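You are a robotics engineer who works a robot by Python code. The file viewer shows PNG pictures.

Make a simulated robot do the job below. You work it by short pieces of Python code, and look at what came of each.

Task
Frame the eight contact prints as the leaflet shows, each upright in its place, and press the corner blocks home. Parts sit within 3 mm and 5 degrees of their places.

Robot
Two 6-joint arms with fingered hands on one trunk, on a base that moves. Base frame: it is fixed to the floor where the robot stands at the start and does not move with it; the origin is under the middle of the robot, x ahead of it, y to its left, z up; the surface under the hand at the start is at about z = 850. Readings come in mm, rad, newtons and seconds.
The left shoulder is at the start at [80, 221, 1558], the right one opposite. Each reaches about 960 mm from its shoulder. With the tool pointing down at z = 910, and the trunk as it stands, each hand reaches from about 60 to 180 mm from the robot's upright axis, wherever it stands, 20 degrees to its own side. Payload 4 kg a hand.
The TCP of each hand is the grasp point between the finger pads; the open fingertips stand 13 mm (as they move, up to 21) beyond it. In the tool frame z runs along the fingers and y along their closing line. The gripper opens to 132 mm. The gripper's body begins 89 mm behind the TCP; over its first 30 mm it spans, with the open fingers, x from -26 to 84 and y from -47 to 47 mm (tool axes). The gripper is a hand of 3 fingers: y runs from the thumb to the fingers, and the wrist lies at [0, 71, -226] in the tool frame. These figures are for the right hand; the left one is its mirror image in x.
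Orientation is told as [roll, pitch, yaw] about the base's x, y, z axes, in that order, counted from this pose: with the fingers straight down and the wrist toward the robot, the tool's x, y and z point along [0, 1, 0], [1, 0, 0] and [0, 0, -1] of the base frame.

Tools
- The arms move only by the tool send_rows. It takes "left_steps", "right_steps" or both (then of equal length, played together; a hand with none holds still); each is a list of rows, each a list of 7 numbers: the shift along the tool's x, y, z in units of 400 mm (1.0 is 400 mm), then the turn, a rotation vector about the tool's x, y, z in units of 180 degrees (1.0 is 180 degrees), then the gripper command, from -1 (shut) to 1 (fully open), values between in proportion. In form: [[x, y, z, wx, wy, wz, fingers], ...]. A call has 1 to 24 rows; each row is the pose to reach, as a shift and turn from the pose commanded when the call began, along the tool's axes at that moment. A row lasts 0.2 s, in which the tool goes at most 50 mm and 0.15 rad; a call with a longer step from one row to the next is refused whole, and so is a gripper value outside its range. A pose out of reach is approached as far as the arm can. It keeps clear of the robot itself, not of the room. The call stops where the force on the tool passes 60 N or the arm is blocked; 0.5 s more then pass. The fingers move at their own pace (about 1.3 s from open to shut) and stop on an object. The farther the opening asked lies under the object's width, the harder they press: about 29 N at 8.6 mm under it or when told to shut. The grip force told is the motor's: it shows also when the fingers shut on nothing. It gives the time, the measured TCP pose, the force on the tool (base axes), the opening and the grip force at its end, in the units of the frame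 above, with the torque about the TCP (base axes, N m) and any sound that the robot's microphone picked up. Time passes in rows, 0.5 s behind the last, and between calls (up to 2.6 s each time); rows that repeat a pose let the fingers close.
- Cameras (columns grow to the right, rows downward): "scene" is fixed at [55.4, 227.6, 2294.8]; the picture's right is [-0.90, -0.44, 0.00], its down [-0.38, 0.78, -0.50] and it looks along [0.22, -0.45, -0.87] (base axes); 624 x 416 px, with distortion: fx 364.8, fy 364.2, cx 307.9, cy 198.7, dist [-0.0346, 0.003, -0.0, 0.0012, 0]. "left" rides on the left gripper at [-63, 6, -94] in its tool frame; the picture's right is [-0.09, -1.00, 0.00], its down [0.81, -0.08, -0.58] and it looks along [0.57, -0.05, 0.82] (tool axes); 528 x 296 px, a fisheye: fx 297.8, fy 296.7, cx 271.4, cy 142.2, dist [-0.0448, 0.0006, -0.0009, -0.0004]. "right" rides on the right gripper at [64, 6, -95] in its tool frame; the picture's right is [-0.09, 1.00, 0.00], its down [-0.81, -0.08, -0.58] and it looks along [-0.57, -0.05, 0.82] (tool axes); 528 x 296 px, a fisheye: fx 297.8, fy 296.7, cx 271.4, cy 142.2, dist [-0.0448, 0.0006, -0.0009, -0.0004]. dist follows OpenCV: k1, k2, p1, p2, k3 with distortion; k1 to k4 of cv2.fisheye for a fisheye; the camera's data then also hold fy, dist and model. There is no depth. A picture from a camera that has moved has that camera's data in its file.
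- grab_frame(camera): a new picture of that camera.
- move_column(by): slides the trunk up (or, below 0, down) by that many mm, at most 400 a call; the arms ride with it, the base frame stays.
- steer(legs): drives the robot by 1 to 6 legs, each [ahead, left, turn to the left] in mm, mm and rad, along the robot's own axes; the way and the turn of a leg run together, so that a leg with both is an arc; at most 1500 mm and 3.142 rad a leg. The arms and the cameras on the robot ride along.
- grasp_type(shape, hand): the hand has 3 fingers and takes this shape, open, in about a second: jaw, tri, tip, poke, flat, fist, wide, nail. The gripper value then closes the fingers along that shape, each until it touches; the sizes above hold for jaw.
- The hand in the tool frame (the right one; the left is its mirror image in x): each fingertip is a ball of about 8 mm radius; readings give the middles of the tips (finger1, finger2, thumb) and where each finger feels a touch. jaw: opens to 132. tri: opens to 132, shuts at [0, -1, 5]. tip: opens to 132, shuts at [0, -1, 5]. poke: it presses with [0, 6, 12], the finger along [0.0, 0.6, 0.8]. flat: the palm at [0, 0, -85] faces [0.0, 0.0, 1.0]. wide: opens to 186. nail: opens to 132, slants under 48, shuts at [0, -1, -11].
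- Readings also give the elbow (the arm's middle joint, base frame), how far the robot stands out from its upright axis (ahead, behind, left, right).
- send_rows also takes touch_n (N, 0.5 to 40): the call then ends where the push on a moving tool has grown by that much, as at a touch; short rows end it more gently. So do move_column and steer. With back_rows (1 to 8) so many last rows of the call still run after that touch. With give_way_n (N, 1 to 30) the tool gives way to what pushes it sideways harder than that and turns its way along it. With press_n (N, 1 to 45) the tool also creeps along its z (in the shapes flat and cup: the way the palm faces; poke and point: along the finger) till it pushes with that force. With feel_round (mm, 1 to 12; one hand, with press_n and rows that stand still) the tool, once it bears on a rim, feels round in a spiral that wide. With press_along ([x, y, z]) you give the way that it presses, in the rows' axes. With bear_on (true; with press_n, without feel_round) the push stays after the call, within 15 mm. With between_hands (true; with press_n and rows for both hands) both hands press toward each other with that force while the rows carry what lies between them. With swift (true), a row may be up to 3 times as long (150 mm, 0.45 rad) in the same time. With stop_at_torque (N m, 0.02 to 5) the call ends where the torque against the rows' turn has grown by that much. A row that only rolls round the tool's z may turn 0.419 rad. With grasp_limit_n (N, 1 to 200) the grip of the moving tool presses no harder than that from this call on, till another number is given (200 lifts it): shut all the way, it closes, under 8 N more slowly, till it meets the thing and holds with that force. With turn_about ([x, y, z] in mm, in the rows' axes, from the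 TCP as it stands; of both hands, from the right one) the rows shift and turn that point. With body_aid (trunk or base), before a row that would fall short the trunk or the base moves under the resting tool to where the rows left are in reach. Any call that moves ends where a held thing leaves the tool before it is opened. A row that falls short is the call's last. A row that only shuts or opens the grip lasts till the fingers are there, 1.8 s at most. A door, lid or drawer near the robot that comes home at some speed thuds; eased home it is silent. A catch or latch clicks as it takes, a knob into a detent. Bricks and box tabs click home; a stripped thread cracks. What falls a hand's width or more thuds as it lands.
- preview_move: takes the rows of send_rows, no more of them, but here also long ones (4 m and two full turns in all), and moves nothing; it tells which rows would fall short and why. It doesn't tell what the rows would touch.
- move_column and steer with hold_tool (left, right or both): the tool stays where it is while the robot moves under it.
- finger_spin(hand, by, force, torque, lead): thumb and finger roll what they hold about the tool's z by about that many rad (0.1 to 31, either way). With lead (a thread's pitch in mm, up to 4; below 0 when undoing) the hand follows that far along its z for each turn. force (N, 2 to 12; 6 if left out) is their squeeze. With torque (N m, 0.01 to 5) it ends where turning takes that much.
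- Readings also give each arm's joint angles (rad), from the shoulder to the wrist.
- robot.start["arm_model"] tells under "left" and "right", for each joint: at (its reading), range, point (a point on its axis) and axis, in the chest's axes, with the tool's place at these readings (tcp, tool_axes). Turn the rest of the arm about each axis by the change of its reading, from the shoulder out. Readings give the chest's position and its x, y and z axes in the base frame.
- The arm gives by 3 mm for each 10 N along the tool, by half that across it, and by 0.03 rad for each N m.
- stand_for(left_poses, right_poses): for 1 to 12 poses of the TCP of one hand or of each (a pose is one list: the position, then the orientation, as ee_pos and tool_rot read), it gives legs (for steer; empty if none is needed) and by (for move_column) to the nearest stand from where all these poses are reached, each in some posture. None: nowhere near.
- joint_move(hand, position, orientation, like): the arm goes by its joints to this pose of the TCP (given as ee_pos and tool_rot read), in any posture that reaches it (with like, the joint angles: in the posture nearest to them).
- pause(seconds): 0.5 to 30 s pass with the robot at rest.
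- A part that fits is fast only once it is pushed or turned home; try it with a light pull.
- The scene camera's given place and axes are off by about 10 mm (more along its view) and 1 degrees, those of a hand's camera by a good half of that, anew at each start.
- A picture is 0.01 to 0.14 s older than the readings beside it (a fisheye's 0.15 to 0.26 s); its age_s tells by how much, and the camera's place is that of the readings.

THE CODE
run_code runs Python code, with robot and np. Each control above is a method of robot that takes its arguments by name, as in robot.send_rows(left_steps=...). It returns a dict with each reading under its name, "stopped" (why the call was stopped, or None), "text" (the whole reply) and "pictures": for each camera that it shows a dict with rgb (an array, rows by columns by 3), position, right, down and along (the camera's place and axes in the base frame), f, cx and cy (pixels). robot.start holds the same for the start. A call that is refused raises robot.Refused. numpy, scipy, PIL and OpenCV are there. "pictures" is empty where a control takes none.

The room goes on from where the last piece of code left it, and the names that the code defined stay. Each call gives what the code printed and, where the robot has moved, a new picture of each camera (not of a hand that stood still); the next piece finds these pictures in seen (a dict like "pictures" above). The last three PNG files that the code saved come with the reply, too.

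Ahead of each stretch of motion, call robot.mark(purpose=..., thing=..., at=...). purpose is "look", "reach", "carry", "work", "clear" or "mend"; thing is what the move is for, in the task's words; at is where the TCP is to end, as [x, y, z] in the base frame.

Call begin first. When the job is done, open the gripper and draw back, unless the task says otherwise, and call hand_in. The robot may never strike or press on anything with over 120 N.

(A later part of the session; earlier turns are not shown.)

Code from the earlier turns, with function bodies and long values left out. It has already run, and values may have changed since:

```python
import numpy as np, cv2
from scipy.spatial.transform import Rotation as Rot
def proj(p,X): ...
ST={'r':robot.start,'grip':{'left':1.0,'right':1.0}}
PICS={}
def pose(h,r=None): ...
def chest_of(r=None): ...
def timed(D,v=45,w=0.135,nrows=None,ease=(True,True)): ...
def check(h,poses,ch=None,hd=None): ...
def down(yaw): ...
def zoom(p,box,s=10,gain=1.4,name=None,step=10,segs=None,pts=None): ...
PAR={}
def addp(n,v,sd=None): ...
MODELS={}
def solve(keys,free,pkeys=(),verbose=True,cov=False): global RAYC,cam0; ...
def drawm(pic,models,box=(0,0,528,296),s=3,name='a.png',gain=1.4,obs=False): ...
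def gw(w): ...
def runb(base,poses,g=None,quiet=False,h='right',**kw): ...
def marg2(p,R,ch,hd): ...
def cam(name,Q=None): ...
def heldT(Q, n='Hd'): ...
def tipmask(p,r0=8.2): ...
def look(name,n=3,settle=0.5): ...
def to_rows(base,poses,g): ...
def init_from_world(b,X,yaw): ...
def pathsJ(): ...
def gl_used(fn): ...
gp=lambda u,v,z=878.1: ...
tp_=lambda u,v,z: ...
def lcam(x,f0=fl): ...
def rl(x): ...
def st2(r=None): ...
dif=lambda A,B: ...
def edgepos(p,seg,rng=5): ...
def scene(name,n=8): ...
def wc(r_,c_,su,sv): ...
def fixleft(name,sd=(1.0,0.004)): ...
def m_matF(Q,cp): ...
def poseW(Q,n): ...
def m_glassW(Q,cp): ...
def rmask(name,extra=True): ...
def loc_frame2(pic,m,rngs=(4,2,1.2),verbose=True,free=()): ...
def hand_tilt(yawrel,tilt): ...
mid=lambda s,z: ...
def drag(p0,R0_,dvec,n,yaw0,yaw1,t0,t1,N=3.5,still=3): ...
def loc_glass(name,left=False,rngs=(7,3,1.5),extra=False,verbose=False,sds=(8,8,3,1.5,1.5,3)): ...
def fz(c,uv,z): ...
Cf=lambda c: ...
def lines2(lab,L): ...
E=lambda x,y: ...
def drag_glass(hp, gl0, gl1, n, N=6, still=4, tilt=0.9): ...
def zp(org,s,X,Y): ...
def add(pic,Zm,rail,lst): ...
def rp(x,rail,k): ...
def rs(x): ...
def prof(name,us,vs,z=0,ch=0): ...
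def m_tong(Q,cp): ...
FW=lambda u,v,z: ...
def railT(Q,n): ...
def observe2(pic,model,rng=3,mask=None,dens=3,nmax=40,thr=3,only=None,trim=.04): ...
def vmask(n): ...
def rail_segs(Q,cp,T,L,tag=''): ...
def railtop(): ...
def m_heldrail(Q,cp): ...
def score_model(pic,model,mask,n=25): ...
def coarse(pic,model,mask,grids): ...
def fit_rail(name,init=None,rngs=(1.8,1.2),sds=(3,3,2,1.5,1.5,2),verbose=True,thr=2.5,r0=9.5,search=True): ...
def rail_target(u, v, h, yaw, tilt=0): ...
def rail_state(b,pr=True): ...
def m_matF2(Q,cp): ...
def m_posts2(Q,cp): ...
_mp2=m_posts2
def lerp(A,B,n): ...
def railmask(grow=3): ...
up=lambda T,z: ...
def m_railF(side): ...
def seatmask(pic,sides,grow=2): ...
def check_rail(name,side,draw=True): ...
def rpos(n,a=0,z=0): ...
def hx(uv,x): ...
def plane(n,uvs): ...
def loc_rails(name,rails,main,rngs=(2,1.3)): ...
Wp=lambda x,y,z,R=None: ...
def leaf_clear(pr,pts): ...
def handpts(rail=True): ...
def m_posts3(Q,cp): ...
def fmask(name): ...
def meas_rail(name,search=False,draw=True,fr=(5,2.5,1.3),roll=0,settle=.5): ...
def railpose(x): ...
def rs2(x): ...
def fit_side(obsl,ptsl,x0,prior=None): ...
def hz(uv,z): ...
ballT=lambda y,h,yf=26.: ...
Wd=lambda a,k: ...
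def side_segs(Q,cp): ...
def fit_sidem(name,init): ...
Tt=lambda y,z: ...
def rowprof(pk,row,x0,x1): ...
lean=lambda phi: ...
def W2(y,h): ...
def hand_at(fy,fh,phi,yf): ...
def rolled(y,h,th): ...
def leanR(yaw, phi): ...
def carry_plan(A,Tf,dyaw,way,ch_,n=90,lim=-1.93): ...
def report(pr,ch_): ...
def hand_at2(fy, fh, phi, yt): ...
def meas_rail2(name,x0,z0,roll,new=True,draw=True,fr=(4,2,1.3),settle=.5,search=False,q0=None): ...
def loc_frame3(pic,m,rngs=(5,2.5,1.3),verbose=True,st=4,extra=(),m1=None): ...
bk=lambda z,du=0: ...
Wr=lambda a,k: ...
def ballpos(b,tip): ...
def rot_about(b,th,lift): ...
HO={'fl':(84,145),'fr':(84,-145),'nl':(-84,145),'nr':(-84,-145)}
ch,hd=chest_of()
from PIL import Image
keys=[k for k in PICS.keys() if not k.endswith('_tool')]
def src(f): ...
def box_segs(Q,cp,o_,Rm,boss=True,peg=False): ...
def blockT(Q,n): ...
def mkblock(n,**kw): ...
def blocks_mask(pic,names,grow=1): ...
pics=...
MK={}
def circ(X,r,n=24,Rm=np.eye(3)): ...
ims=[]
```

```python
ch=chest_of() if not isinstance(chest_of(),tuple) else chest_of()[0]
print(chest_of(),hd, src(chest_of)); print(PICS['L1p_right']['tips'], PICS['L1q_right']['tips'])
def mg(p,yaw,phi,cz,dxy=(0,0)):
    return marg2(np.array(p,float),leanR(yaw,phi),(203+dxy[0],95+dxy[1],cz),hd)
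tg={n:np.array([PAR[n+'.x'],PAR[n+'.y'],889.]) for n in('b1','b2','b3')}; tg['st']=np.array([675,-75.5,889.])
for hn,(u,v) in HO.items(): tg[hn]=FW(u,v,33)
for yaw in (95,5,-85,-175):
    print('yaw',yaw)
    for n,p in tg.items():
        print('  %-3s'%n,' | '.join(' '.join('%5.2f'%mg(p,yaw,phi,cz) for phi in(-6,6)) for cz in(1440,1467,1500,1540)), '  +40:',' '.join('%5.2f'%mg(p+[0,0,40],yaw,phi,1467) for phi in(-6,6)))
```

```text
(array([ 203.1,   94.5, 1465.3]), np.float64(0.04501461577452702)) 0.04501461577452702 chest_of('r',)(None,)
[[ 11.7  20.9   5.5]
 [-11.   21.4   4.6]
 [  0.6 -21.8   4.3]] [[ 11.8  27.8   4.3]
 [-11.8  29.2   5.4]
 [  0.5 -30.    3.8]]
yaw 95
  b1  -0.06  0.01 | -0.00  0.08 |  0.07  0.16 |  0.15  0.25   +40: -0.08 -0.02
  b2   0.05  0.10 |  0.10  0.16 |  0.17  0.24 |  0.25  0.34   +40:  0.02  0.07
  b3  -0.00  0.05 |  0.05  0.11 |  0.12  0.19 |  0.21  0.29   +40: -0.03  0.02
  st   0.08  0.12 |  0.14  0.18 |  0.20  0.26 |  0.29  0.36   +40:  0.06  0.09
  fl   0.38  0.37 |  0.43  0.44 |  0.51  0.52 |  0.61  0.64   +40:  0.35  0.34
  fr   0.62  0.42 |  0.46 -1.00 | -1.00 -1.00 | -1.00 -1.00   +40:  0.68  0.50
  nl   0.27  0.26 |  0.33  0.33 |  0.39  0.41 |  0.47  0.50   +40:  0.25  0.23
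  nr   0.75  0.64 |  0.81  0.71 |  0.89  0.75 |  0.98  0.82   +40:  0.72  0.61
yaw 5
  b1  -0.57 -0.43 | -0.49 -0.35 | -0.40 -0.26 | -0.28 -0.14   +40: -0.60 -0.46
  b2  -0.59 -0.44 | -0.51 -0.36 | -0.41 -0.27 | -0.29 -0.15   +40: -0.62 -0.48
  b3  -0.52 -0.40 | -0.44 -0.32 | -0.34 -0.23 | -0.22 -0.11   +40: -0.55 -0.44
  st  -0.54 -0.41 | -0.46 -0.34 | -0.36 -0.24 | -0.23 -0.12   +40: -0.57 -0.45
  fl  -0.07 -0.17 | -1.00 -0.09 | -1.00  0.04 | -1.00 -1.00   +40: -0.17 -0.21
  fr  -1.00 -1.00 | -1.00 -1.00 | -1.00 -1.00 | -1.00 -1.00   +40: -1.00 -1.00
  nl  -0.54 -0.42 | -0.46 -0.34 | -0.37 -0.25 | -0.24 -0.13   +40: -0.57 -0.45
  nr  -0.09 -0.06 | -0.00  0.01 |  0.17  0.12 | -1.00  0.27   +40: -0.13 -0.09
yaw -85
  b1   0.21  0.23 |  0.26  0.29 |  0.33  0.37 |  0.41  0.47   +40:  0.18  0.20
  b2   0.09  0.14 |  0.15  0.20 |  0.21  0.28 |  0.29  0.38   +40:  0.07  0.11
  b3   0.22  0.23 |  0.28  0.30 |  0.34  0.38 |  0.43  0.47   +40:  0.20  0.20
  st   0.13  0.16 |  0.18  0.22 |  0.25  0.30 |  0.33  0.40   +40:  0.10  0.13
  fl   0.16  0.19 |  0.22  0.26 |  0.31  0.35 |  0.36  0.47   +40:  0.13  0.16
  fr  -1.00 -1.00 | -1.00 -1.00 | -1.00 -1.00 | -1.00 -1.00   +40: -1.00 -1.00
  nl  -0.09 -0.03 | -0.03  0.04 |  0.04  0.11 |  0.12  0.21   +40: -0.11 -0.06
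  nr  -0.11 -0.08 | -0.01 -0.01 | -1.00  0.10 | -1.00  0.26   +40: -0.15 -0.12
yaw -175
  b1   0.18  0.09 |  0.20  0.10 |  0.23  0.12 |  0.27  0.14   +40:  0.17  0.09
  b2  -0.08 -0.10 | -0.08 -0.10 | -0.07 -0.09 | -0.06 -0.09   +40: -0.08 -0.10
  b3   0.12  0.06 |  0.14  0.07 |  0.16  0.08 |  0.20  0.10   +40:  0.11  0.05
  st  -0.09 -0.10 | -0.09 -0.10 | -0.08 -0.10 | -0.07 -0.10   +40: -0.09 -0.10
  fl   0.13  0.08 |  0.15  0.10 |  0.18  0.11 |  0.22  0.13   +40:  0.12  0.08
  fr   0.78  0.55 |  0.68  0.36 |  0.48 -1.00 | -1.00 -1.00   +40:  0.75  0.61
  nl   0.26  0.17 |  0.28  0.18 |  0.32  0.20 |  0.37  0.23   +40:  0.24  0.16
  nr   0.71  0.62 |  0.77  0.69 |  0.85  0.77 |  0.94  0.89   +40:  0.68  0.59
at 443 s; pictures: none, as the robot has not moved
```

```python
def tiltR(yaw,psi):
    # hand top leans by psi toward the camera's side (tool +x), about the closing line
    R=down(yaw); return Rot.from_rotvec(np.cross([0,0,1.],R[:,0])*np.radians(psi)).as_matrix()@R
pf=np.array([675.4,-95.6,882.]); ps=np.array([675,-75.5,882.])
for yaw,sg in((-164.8,1),(15.2,-1)):
    for a in(35,45,55):
        R=tiltR(yaw,sg*a); print('pick yaw',yaw,'tilt',a,'z',R[:,2].round(2),[round(marg2(pf,R,(203,95,cz),hd),2) for cz in(1400,1465,1540)])
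for sg in(-1,1):
  print('set-down sign',sg)
  for yaw in range(-265,96,30):
    print('  ',yaw,[[round(float(marg2(ps,tiltR(yaw,sg*a),(203,95,cz),hd)),2) for cz in(1400,1465,1540)] for a in(45,55)],tiltR(yaw,sg*45)[:,2].round(2))
```

```text
pick yaw -164.8 tilt 35 z [-0.15  0.55 -0.82] [np.float64(0.17), np.float64(0.31), np.float64(0.49)]
pick yaw -164.8 tilt 45 z [-0.19  0.68 -0.71] [np.float64(0.17), np.float64(0.33), np.float64(0.53)]
pick yaw -164.8 tilt 55 z [-0.21  0.79 -0.57] [np.float64(0.17), np.float64(0.35), np.float64(0.59)]
pick yaw 15.2 tilt 35 z [-0.15  0.55 -0.82] [np.float64(-0.59), np.float64(-0.4), np.float64(-0.14)]
pick yaw 15.2 tilt 45 z [-0.19  0.68 -0.71] [np.float64(-0.59), np.float64(-0.39), np.float64(-0.07)]
pick yaw 15.2 tilt 55 z [-0.21  0.79 -0.57] [np.float64(-0.58), np.float64(-0.36), -1]
set-down sign -1
   -265 [[-0.24, -0.06, -1.0], [-0.22, -1.0, -1.0]] [-0.7  -0.06 -0.71]
   -235 [[0.01, 0.13, 0.36], [-0.02, 0.13, -1.0]] [-0.58 -0.41 -0.71]
   -205 [[0.3, 0.4, 0.54], [0.26, 0.35, 0.5]] [-0.3  -0.64 -0.71]
   -175 [[0.07, 0.23, 0.44], [0.1, 0.27, 0.51]] [ 0.06 -0.7  -0.71]
   -145 [[0.08, -0.08, 0.05], [-0.07, -0.01, 0.28]] [ 0.41 -0.58 -0.71]
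   -115 [[0.44, 0.64, 0.78], [0.5, 0.69, 0.77]] [ 0.64 -0.3  -0.71]
   -85 [[0.48, 0.67, 0.83], [0.52, 0.73, 0.8]] [ 0.7   0.06 -0.71]
   -55 [[0.14, 0.24, 0.37], [0.19, 0.27, 0.38]] [ 0.58  0.41 -0.71]
   -25 [[-0.28, -0.16, 0.01], [-0.26, -0.15, 0.02]] [ 0.3   0.64 -0.71]
   5 [[-0.54, -0.37, -0.11], [-0.53, -0.35, 0.01]] [-0.06  0.7  -0.71]
   35 [[-0.58, -0.36, -1.0], [-0.56, -0.25, -1.0]] [-0.41  0.58 -0.71]
   65 [[-0.44, -0.21, -1.0], [-0.4, -1.0, -1.0]] [-0.64  0.3  -0.71]
   95 [[-0.24, -0.06, -1.0], [-0.22, -1.0, -1.0]] [-0.7  -0.06 -0.71]
set-down sign 1
   -265 [[0.49, 0.69, 0.85], [0.54, 0.75, 0.82]] [ 0.7   0.06 -0.71]
   -235 [[0.44, 0.64, 0.78], [0.49, 0.68, 0.76]] [ 0.58  0.41 -0.71]
   -205 [[0.16, 0.01, -0.04], [-0.01, -0.06, 0.25]] [ 0.3   0.64 -0.71]
   -175 [[0.03, 0.19, 0.4], [0.07, 0.24, 0.48]] [-0.06  0.7  -0.71]
   -145 [[0.33, 0.44, 0.58], [0.3, 0.39, 0.53]] [-0.41  0.58 -0.71]
   -115 [[0.04, 0.16, 0.37], [0.01, 0.15, -1.0]] [-0.64  0.3  -0.71]
   -85 [[-0.21, -0.04, -1.0], [-0.2, -1.0, -1.0]] [-0.7  -0.06 -0.71]
   -55 [[-0.41, -0.19, -1.0], [-0.37, -1.0, -1.0]] [-0.58 -0.41 -0.71]
   -25 [[-0.57, -0.34, -1.0], [-0.55, -0.2, -1.0]] [-0.3  -0.64 -0.71]
   5 [[-0.55, -0.38, -0.1], [-0.55, -0.36, -1.0]] [ 0.06 -0.7  -0.71]
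   35 [[-0.32, -0.2, -0.02], [-0.3, -0.19, -0.01]] [ 0.41 -0.58 -0.71]
   65 [[0.08, 0.18, 0.31], [0.12, 0.21, 0.32]] [ 0.64 -0.3  -0.71]
   95 [[0.49, 0.69, 0.85], [0.54, 0.75, 0.82]] [ 0.7   0.06 -0.71]
at 443 s; pictures: none, as the robot has not moved
```

```python
ch=chest_of()[0]; hd=chest_of()[1]
TH=np.array([.6,-21.9,4.3]); FI=np.array([.3,21.4,5.0])
def block_grip(n,yaw,inner,e=1.5):
    o_,Rm=blockT(PAR,n); a=PAR[n+'.a']; a=a+90*np.round((yaw-a)/90)
    R=leanR(a,-5.7 if inner=='thumb' else 7.5); mid=R@((TH+FI)/2); hi=R@(TH if inner=='thumb' else FI)
    return np.array([o_[0]-mid[0],o_[1]-mid[1],o_[2]+e-hi[2]]),R
G=block_grip('b2',-85,'thumb'); print(G[0],(G[0]+G[1]@TH),(G[0]+G[1]@FI))
A=pose('right'); H=up(G,28)
D=carry_plan(A,H,91.2,[(.45,np.array([662,-225,938.]),.4),(.8,np.array([628,-112,932.]),.85)],ch)
pr=timed(D); ms,j=check('right',pr,ch,hd); print(len(pr),ms.round(2),j,[int(np.degrees(np.arccos(-R[2,2]))) for p,R in pr],[int(p[2]) for p,R in pr])
print(robot.preview_move(right_steps=to_rows(A,pr,gw(44)))['text'])
```

```text
[619.29 -82.02 888.8 ] [617.58 -59.86 886.69] [ 621.74 -102.68  881.7 ]
15 [0.57 0.6  0.54 0.49 0.44 0.39 0.34 0.3  0.25 0.21 0.17 0.12 0.1  0.09 0.08] 0.06903775833807257 [1, 1, 2, 2, 2, 3, 3, 3, 4, 4, 4, 5, 5, 5, 5] [931, 933, 935, 937, 937, 937, 937, 937, 936, 935, 933, 931, 925, 920, 916]
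every row is in reach
right fingertips at the last pose, as now bent (base frame): [[634.0, -107.0, 908.0], [610.0, -110.0, 908.0], [616.0, -51.0, 915.0]]
at 443 s; pictures: scene
```

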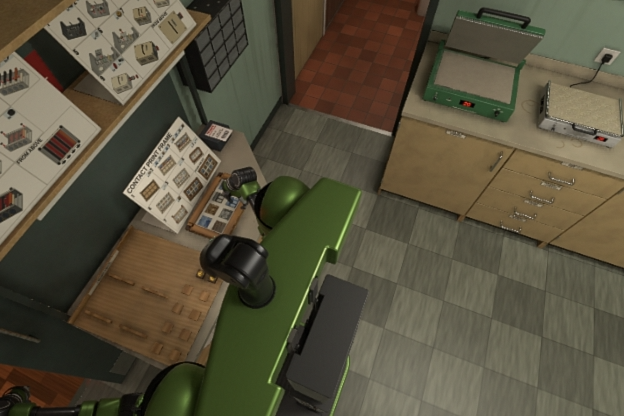

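```python
robot.mark(purpose="reach",thing="corner block",at=[float(x) for x in G[0].round(0)])
r=runb(A,pr,g=gw(41))
look('K1g')
def fit_block(name,ns,free=(),rngs=(2.5,1.6,1.2),search=True,r0=9.0,extra=None,sd=(4,4,3,.3,.3,4),verbose=True):
    pic=name+'_right'; m=tipmask(PICS[pic],r0)
    if extra is not None: m=m|extra
    for n in ns:
        for k,s in zip('xyzpqa',sd): addp(n+'.'+k,PAR[n+'.'+k],s)
        if search: coarse(pic,n,m,{n+'.x':np.arange(-6,6.1,.8),n+'.y':np.arange(-6,6.1,.8)})
    for rng in rngs:
        for n in ns: observe2(pic,n,rng,mask=m,thr=2.5,dens=1.5,trim=.1,only=lambda s:s[0]!='p')
        solve([(pic,n) for n in ns],[n+'.*' for n in ns]+list(free),verbose=verbose and rng==rngs[-1])
fit_block('K1g',['b2']); drawm('K1g_right',['b1','b2','b3','fb'],name='a.png')
```

```text
t 446.6 stop: None | pos [619.1, -80.6, 916.4] rpy [  0.2   5.6 -84.2] F [-0.5, 0.5, 0.4] T [0.01, -0.03, 0.01] w 41.3 gf 0.1
    right joints allow a turn about the tool's z of: [1.396, -0.175]
cost 26.0 K1g/b2:112,0.22
b2.x=622.42(0.07) b2.y=-81.72(0.03) b2.z=886.08(0.16) b2.p=0.07(0.25) b2.q=-0.77(0.16) b2.a=5.48(0.16)
at 447 s; pictures: scene, right, a.png
```

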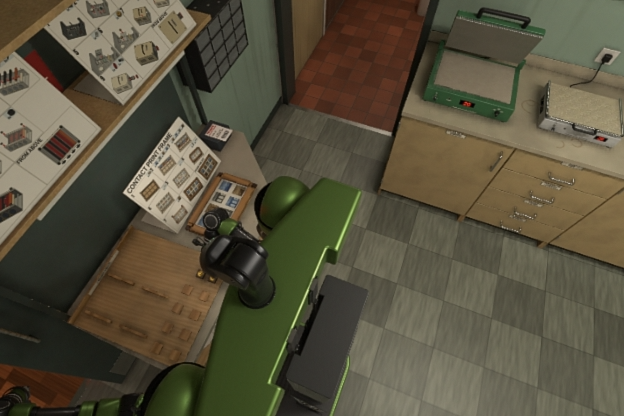

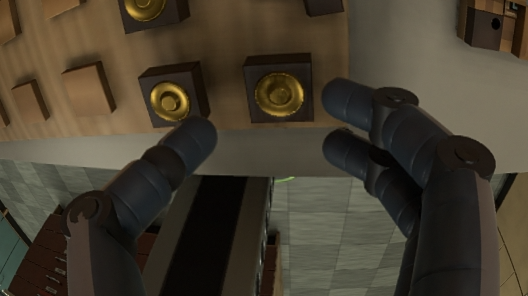

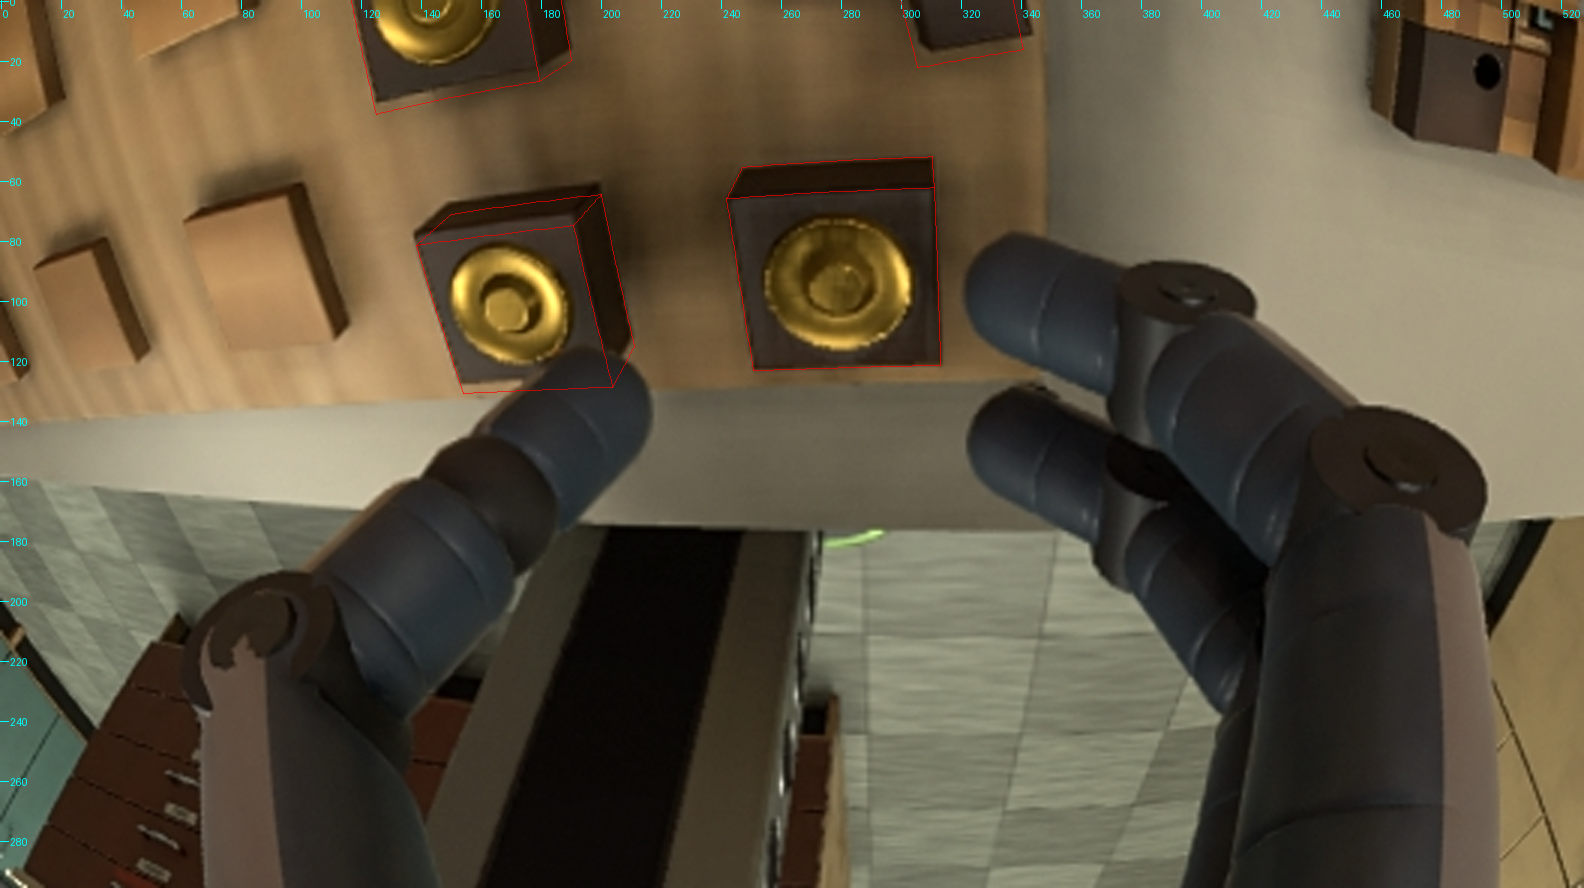

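```python
G=block_grip('b2',-85,'thumb'); A=pose('right'); H=up(G,14)
r=runb(A,[lerp(A,H,2)[0],H,up(G,6),up(G,1.5),G],g=gw(37.5))
look('K1d'); fit_block('K1d',['b2'],search=False); drawm('K1d_right',['b2'],box=(180,60,360,200),s=8,name='a.png')
def rel(n):
    b_=pose('right'); o_,Rm=blockT(PAR,n); print('block in tool',(b_[1].T@(o_-b_[0])).round(1),'thumb above top %.1f fingers %.1f'%((b_[0]+b_[1]@TH-o_)[2],(b_[0]+b_[1]@FI-o_)[2]),'mid off',(Rm.T@(b_[0]+b_[1]@(TH+FI)/2-o_))[:2].round(1))
rel('b2'); print(G[0]-pose('right')[0],ST['r']['right_fingertips'])
```

```text
t 448.4 stop: None | pos [622.0, -83.5, 889.9] rpy [  0.2   5.7 -84.2] F [-0.9, -0.4, -0.2] T [0.0, -0.01, -0.03] w 39.1 gf 0.1
    right joints allow a turn about the tool's z of: [1.396, -0.175]
cost 17.8 K1d/b2:111,0.22
b2.x=621.15(0.07) b2.y=-81.53(0.05) b2.z=885.33(0.13) b2.p=-0.05(0.21) b2.q=-0.72(0.14) b2.a=6.03(0.14)
block in tool [-0.9 -1.6  4.8] thumb above top 2.6 fingers -2.4 mid off [ 1.3 -1.4]
[-0.16  1.03 -0.32] [[12.4, 26.5, 5.1], [-11.5, 26.3, 4.5], [0.0, -28.3, 4.0]]
at 449 s; pictures: scene, right, a.png
```

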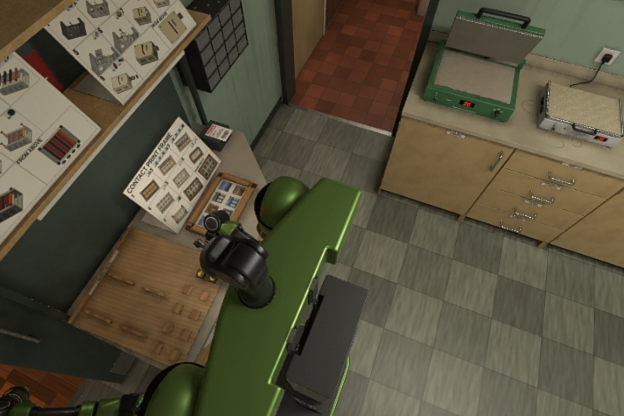

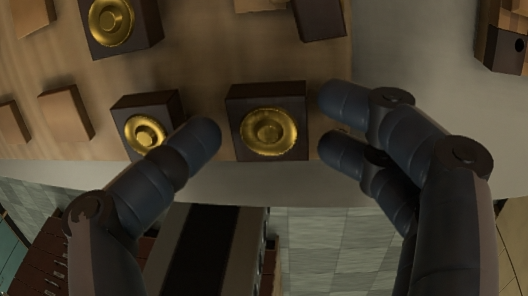

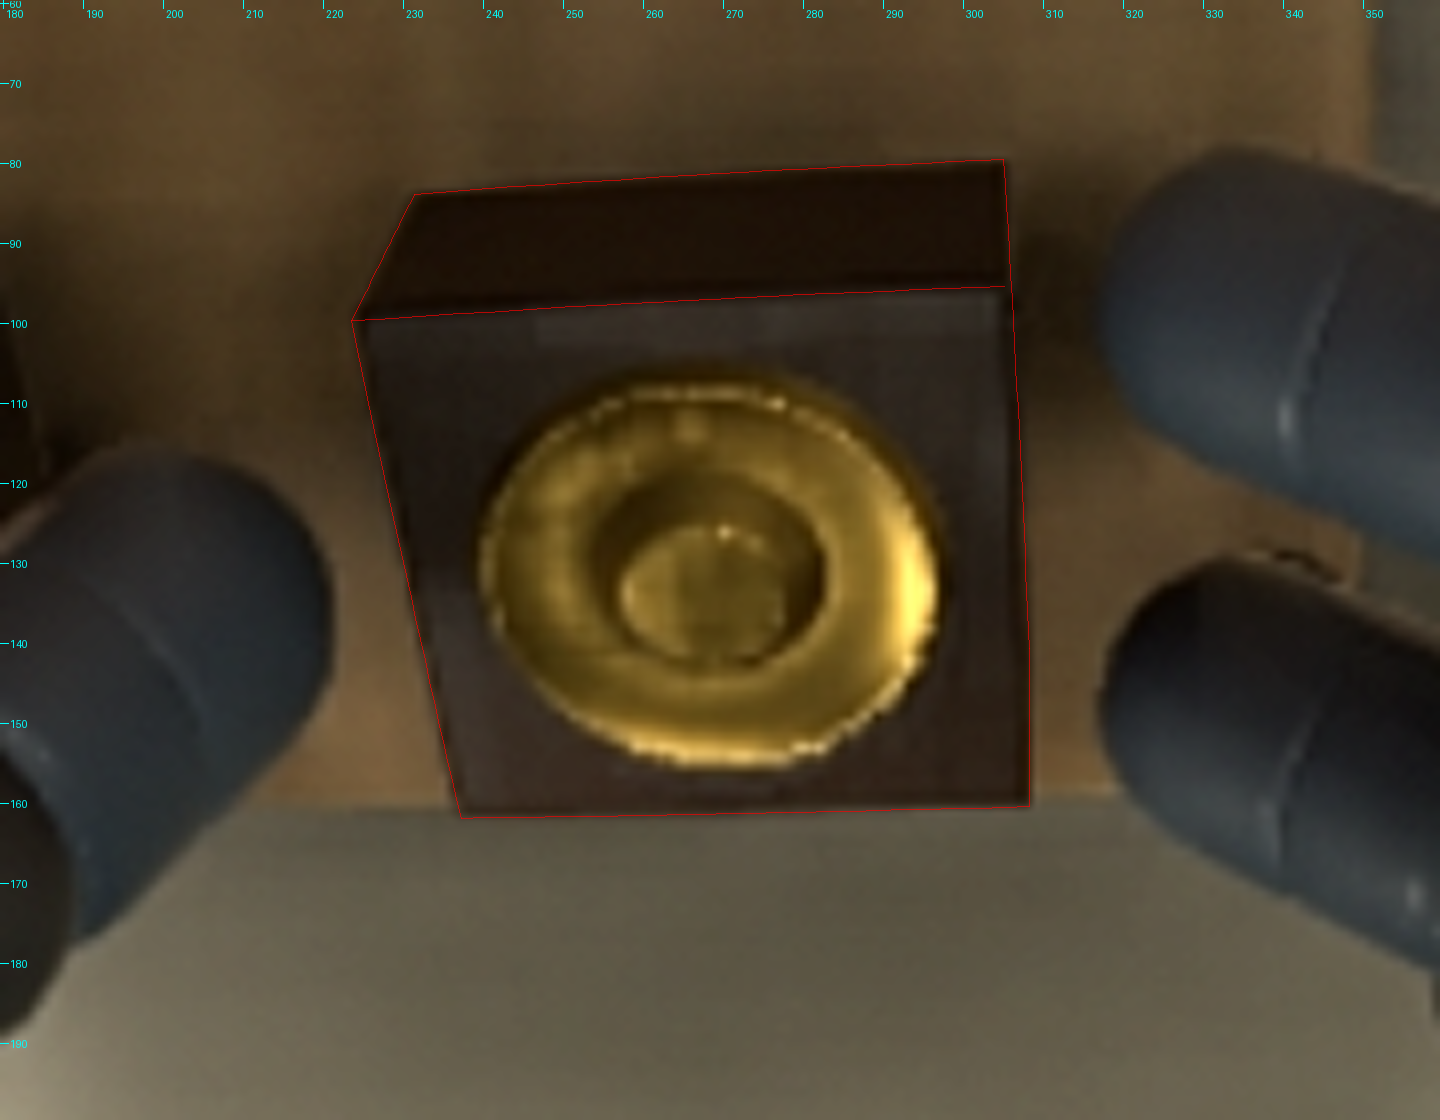

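```python
G=block_grip('b2',-85,'thumb',e=1.4); A=pose('right')
r=runb(A,[G,G,G],g=[gw(37.5),gw(37.5),-1],grasp_limit_n=12)
def m_heldblock(Q,cp): return box_segs(Q,cp,*heldT(Q),boss=False)
MODELS['heldblock']=m_heldblock
def fit_held(name,init=None,sds=(2,2,2,2,2,3),rngs=(2.5,1.6,1.2),verbose=True,r0=8.6,search=False):
    PICS[name+'_tool']=dict(PICS[name+'_right']); pic=name+'_tool'; m=tipmask(PICS[pic],r0)
    if init is None: init=[PAR['Hd.'+k] for k in 'xyzpqa']
    for k,v,sd in zip('xyzpqa',init,sds): addp('Hd.'+k,v,sd)
    if search: coarse(pic,'heldblock',m,{'Hd.x':np.arange(-3,3.1,.5),'Hd.y':np.arange(-3,3.1,.5),'Hd.z':[-1.5,0,1.5]})
    for rng in rngs:
        observe2(pic,'heldblock',rng,mask=m,thr=2.0,dens=1.2,trim=.06); solve([(pic,'heldblock')],['Hd.*'],verbose=verbose and rng==rngs[-1])
    o_,Rm=heldT(PAR); tp=PICS[pic]['tips']; print('tips in block frame',((tp-o_)@Rm).round(1).tolist())
    return o_,Rm
look('K1c'); b_=pose('right'); o_,Rm=blockT(PAR,'b2')
ini=init_from_world(b_,o_,PAR['b2.a']-180); print(np.round(ini,1))
fit_held('K1c',ini,search=True); drawm('K1c_tool',['heldblock'],box=(180,60,360,200),s=8,name='a.png'); print(ST['r']['right_contact_force'],ST['r']['right_wrist_torque'])
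```

```text
t 450.9 stop: None | pos [622.1, -81.5, 889.6] rpy [ -0.1   5.5 -84.2] F [0.1, -2.8, 7.0] T [0.0, 0.03, 0.01] w 25.1 gf 12.4
    right_touch: [[11.1, 12.5, 6.0], [-12.2, 13.4, 6.0], [2.9, -17.5, 10.8]]
    right joints allow a turn about the tool's z of: [1.396, -0.175]
[ -0.9   0.4   4.5   5.5  -0.1 179.8]
cost 25.1 K1/heldblock:77,0.19
Hd.x=-0.67(0.10) Hd.y=-3.83(0.11) Hd.z=3.82(0.20) Hd.p=14.26(0.68) Hd.q=-1.01(0.17) Hd.a=181.24(0.40)
tips in block frame [[-12.8, 21.0, -5.8], [10.2, 21.7, -5.9], [-0.0, -12.1, 5.7]]
[-0.2, -2.8, 6.1] [0.0, 0.01, 0.01]
at 451 s; pictures: scene, right, a.png
```

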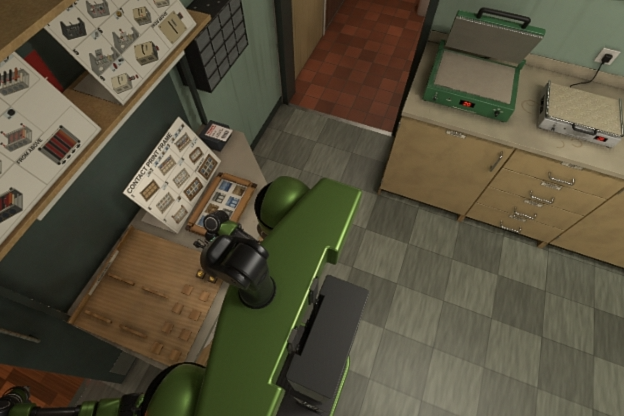

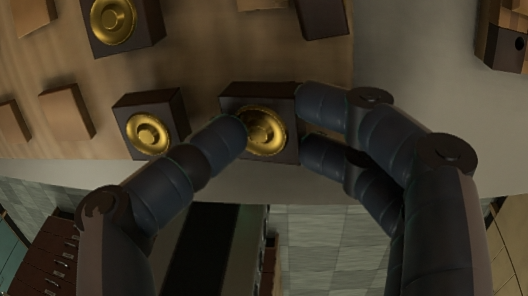

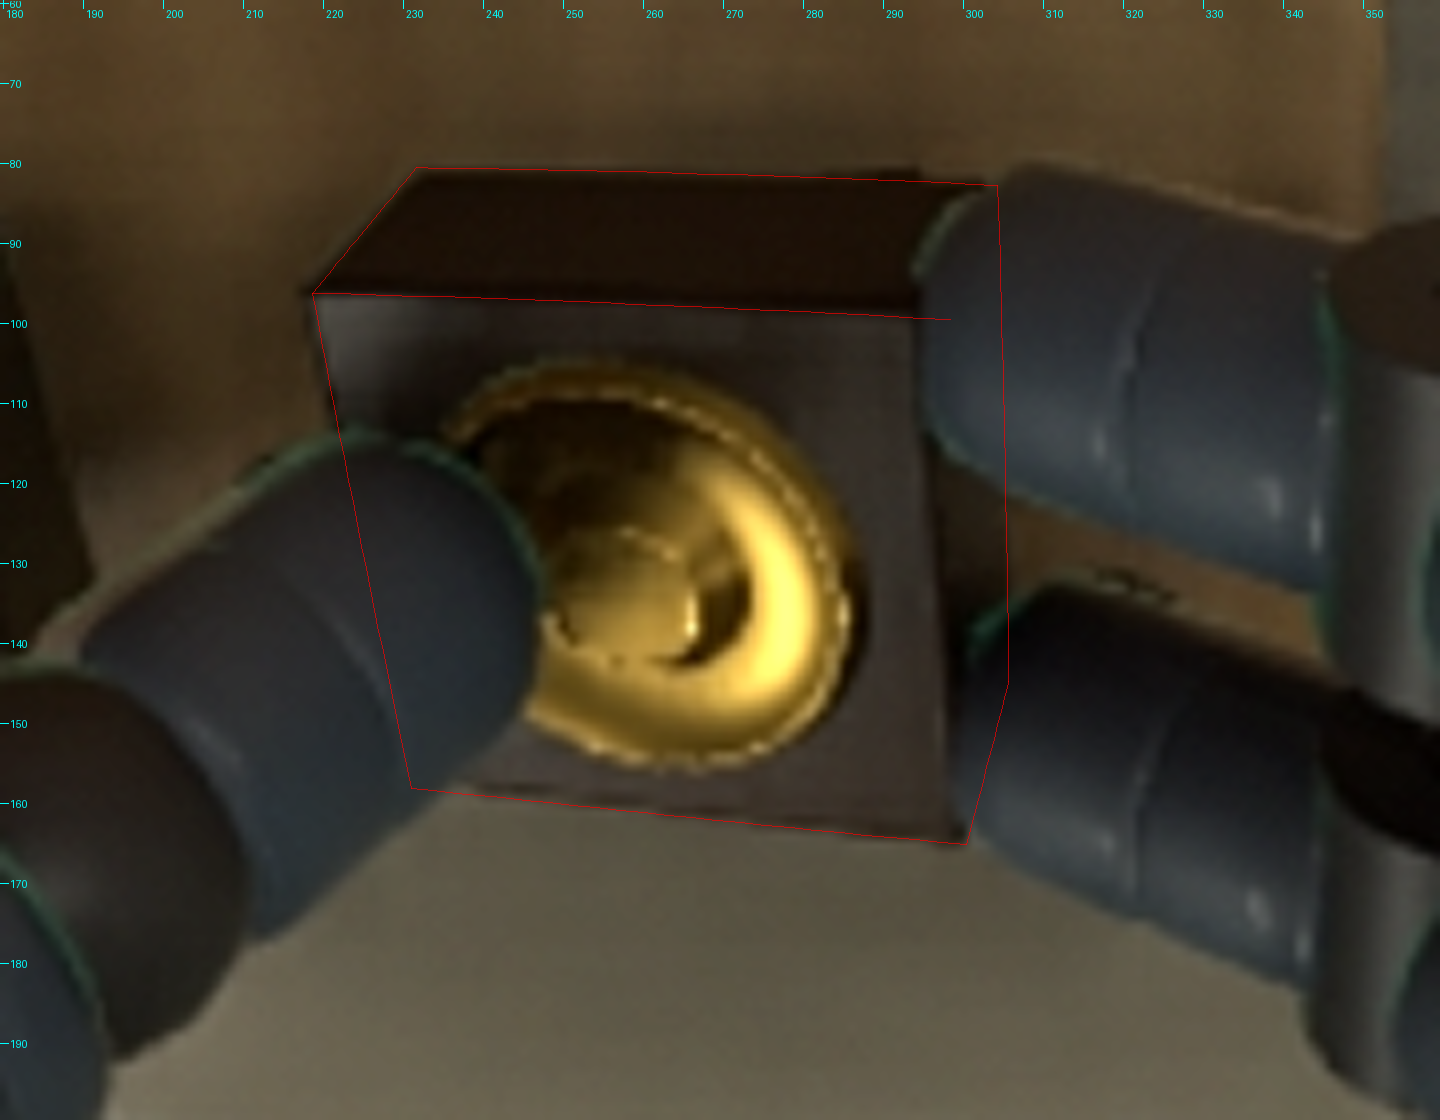

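```python
TP=np.array([p['tips'] for k,p in PICS.items() if k.endswith('_right') and 'tips' in p]); w_=(TP[:,0,1]+TP[:,1,1])/2-TP[:,2,1]
for lo,hi in((38,46),(46,54),(54,62),(62,80)):
    s=(w_>lo)&(w_<hi); print(lo,hi,s.sum(),TP[s].mean(0).round(2).tolist(),TP[s].std(0)[:,2].round(2))
print(PICS['K1c_right']['tips'])
A=pose('right')
robot.mark(purpose="mend",thing="corner block",at=[621,-82,888])
r=runb(A,[A,up(A,.3)],g=gw(37.5))
look('K1e'); fit_block('K1e',['b2']); rel('b2'); drawm('K1e_right',['b2'],box=(180,60,360,200),s=8,name='a.png')
```

```text
38 46 25 [[12.03, 21.29, 5.21], [-11.68, 21.3, 4.66], [-0.06, -21.34, 3.54]] [0.47 0.42 0.73]
46 54 8 [[12.06, 25.12, 4.8], [-12.09, 25.4, 4.75], [-0.21, -26.28, 3.68]] [0.26 0.4  0.98]
54 62 23 [[11.84, 27.97, 5.15], [-12.11, 28.31, 4.97], [-0.1, -29.86, 4.06]] [0.34 0.34 0.15]
62 80 67 [[12.02, 35.54, 4.9], [-12.06, 35.99, 4.92], [-0.09, -36.86, 4.06]] [0.6  0.34 0.42]
[[ 11.7  18.2   4. ]
 [-11.3  18.4   4.4]
 [ -0.4 -17.    1.3]]
t 454.3 stop: None | pos [621.3, -81.4, 889.1] rpy [ -0.3   5.5 -84.2] F [-1.7, 0.1, 0.4] T [0.02, 0.01, -0.02] w 37.6 gf 0.0
    right joints allow a turn about the tool's z of: [1.396, -0.175]
cost 19.0 K1e/b2:108,0.20
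b2.x=621.65(0.08) b2.y=-81.17(0.05) b2.z=885.02(0.13) b2.p=-0.15(0.21) b2.q=-0.70(0.14) b2.a=5.97(0.14)
block in tool [0.5 0.2 4.1] thumb above top 1.9 fingers -2.9 mid off [-0.1  0.5]
at 455 s; pictures: scene, right, a.png
```

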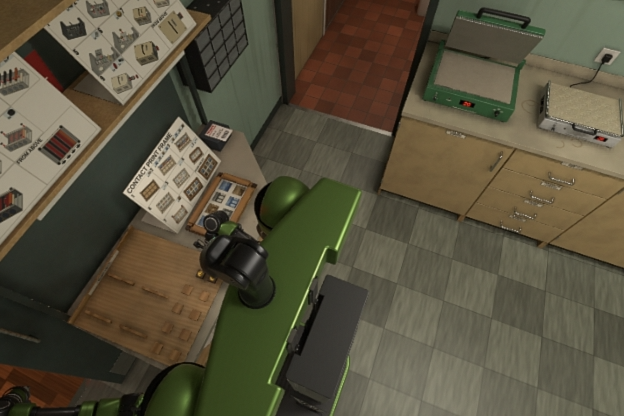

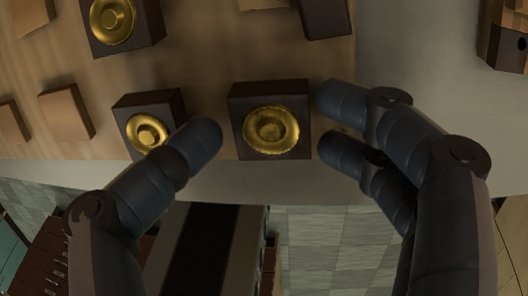

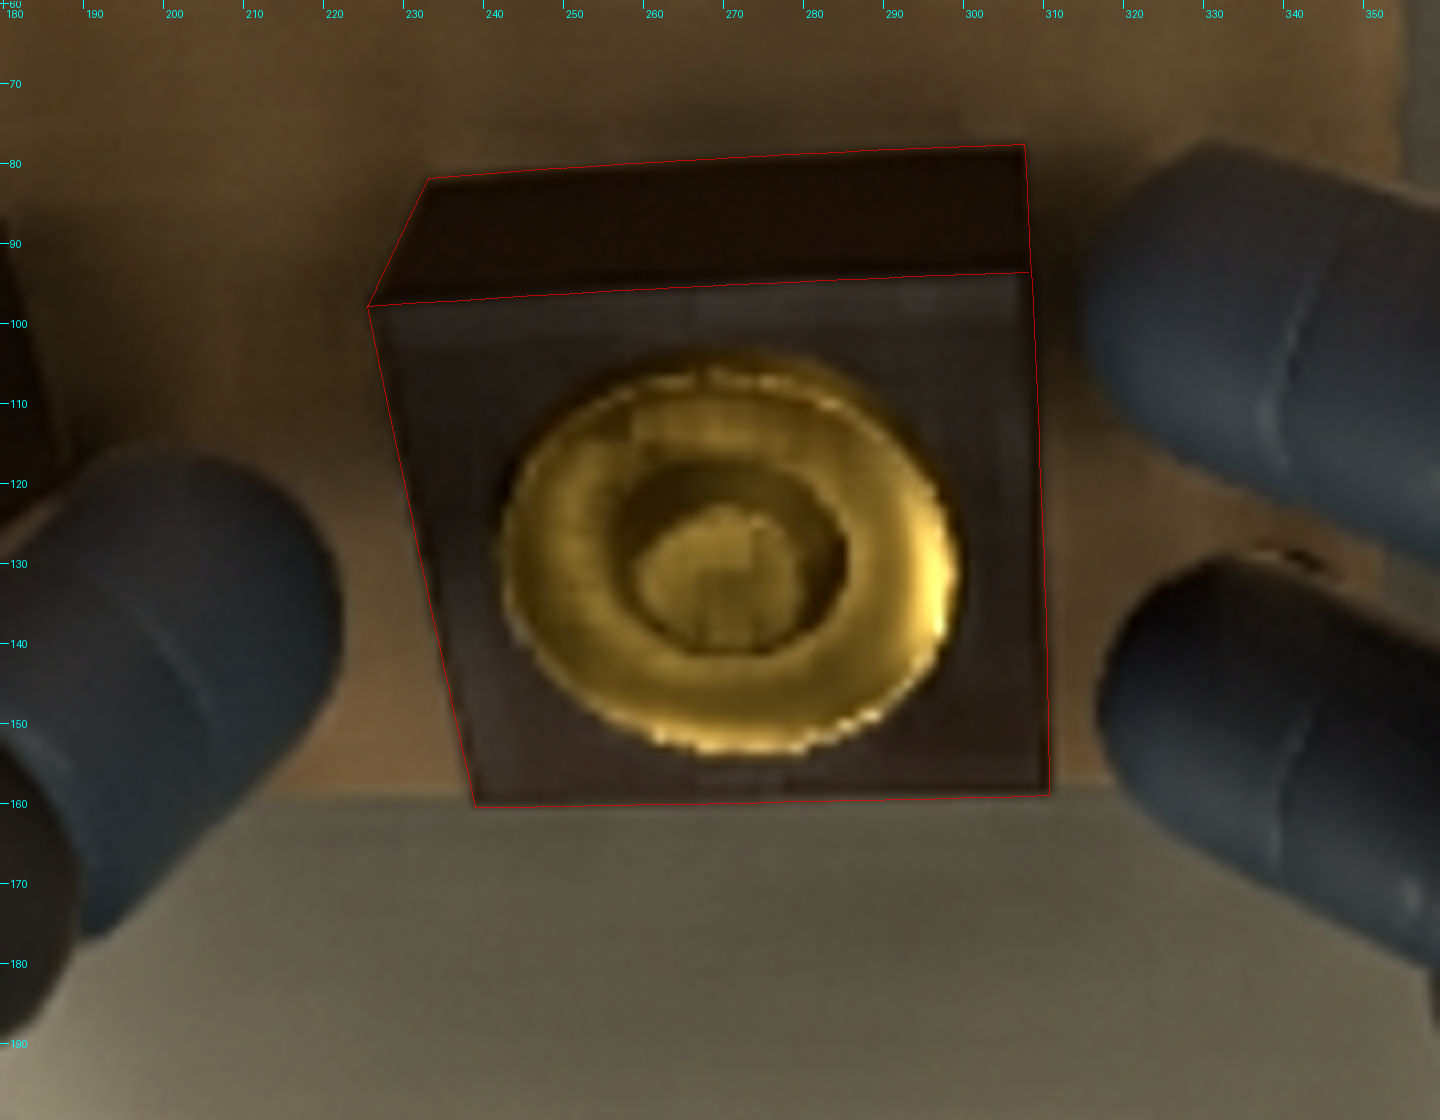

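```python
TH=np.array([0,-21.7,3.8]); FI=np.array([0,21.6,4.95]); PHI=1.5
def block_grip(n,yaw,d=2.0):
    o_,Rm=blockT(PAR,n); a=PAR[n+'.a']; a=a+90*np.round((yaw-a)/90)
    R=leanR(a,PHI); mid=R@((TH+FI)/2)
    return o_-mid-[0,0,d],R
G=block_grip('b2',-85,2.1); A=pose('right'); print(G[0]-A[0])
r=runb(A,lerp(A,G,2)+[G],g=gw(37.5))
look('K1f'); fit_block('K1f',['b2'],search=False); rel('b2')
```

```text
[ 0.44  0.29 -1.81]
t 456.0 stop: None | pos [621.3, -79.9, 886.8] rpy [  0.1  -1.3 -84.2] F [0.1, -1.2, -0.1] T [0.0, 0.02, 0.01] w 37.6 gf 0.1
    right joints allow a turn about the tool's z of: [1.396, -0.175]
cost 20.9 K1f/b2:110,0.24
b2.x=621.39(0.06) b2.y=-80.09(0.03) b2.z=884.99(0.11) b2.p=0.20(0.23) b2.q=-1.01(0.13) b2.a=5.69(0.15)
block in tool [0.2 0.3 1.8] thumb above top -2.4 fingers -2.7 mid off [-0.2  0.3]
at 456 s; pictures: scene, right
```

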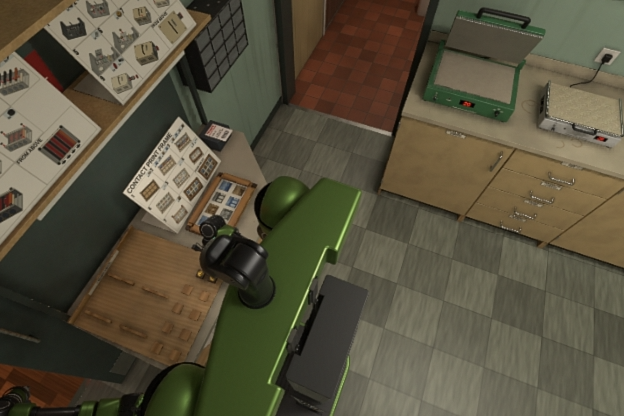

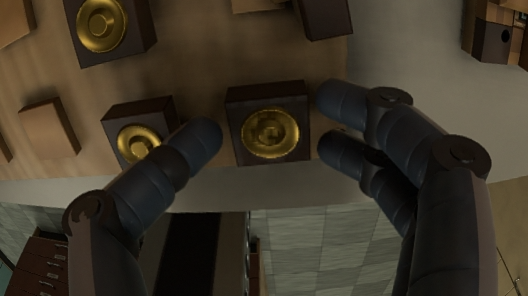

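```python
A=pose('right')
r=runb(A,[A],g=-1,grasp_limit_n=8)
look('K1c2'); b_=pose('right'); o_,Rm=blockT(PAR,'b2')
ini=init_from_world(b_,o_,PAR['b2.a']-180); print(np.round(ini,1))
fit_held('K1c2',ini,search=True); drawm('K1c2_tool',['heldblock'],box=(180,60,360,200),s=8,name='a.png'); print(ST['r']['right_contact_force'],ST['r']['right_wrist_torque'])
```

```text
t 457.6 stop: None | pos [621.3, -80.1, 886.6] rpy [  0.1  -1.2 -84.2] F [0.4, -0.8, 0.0] T [-0.03, 0.01, -0.02] w 27.8 gf 8.1
    right_touch: [[11.0, 14.5, 4.8], [-12.5, 15.4, 5.5], [-0.1, -16.0, 4.6]]
    right joints allow a turn about the tool's z of: [1.396, -0.175]
[   0.1   -0.2    1.8   -1.3    0.  -179.9]
cost 14.0 K1c/heldblock:94,0.20
Hd.x=-0.81(0.07) Hd.y=-0.91(0.05) Hd.z=2.13(0.13) Hd.p=-2.05(0.45) Hd.q=-0.25(0.14) Hd.a=-179.89(0.24)
tips in block frame [[-12.5, 22.7, -3.2], [10.6, 23.1, -1.8], [-1.0, -22.7, -2.6]]
[-0.1, -1.8, 0.7] [-0.06, 0.0, -0.02]
at 458 s; pictures: scene, right, a.png
```

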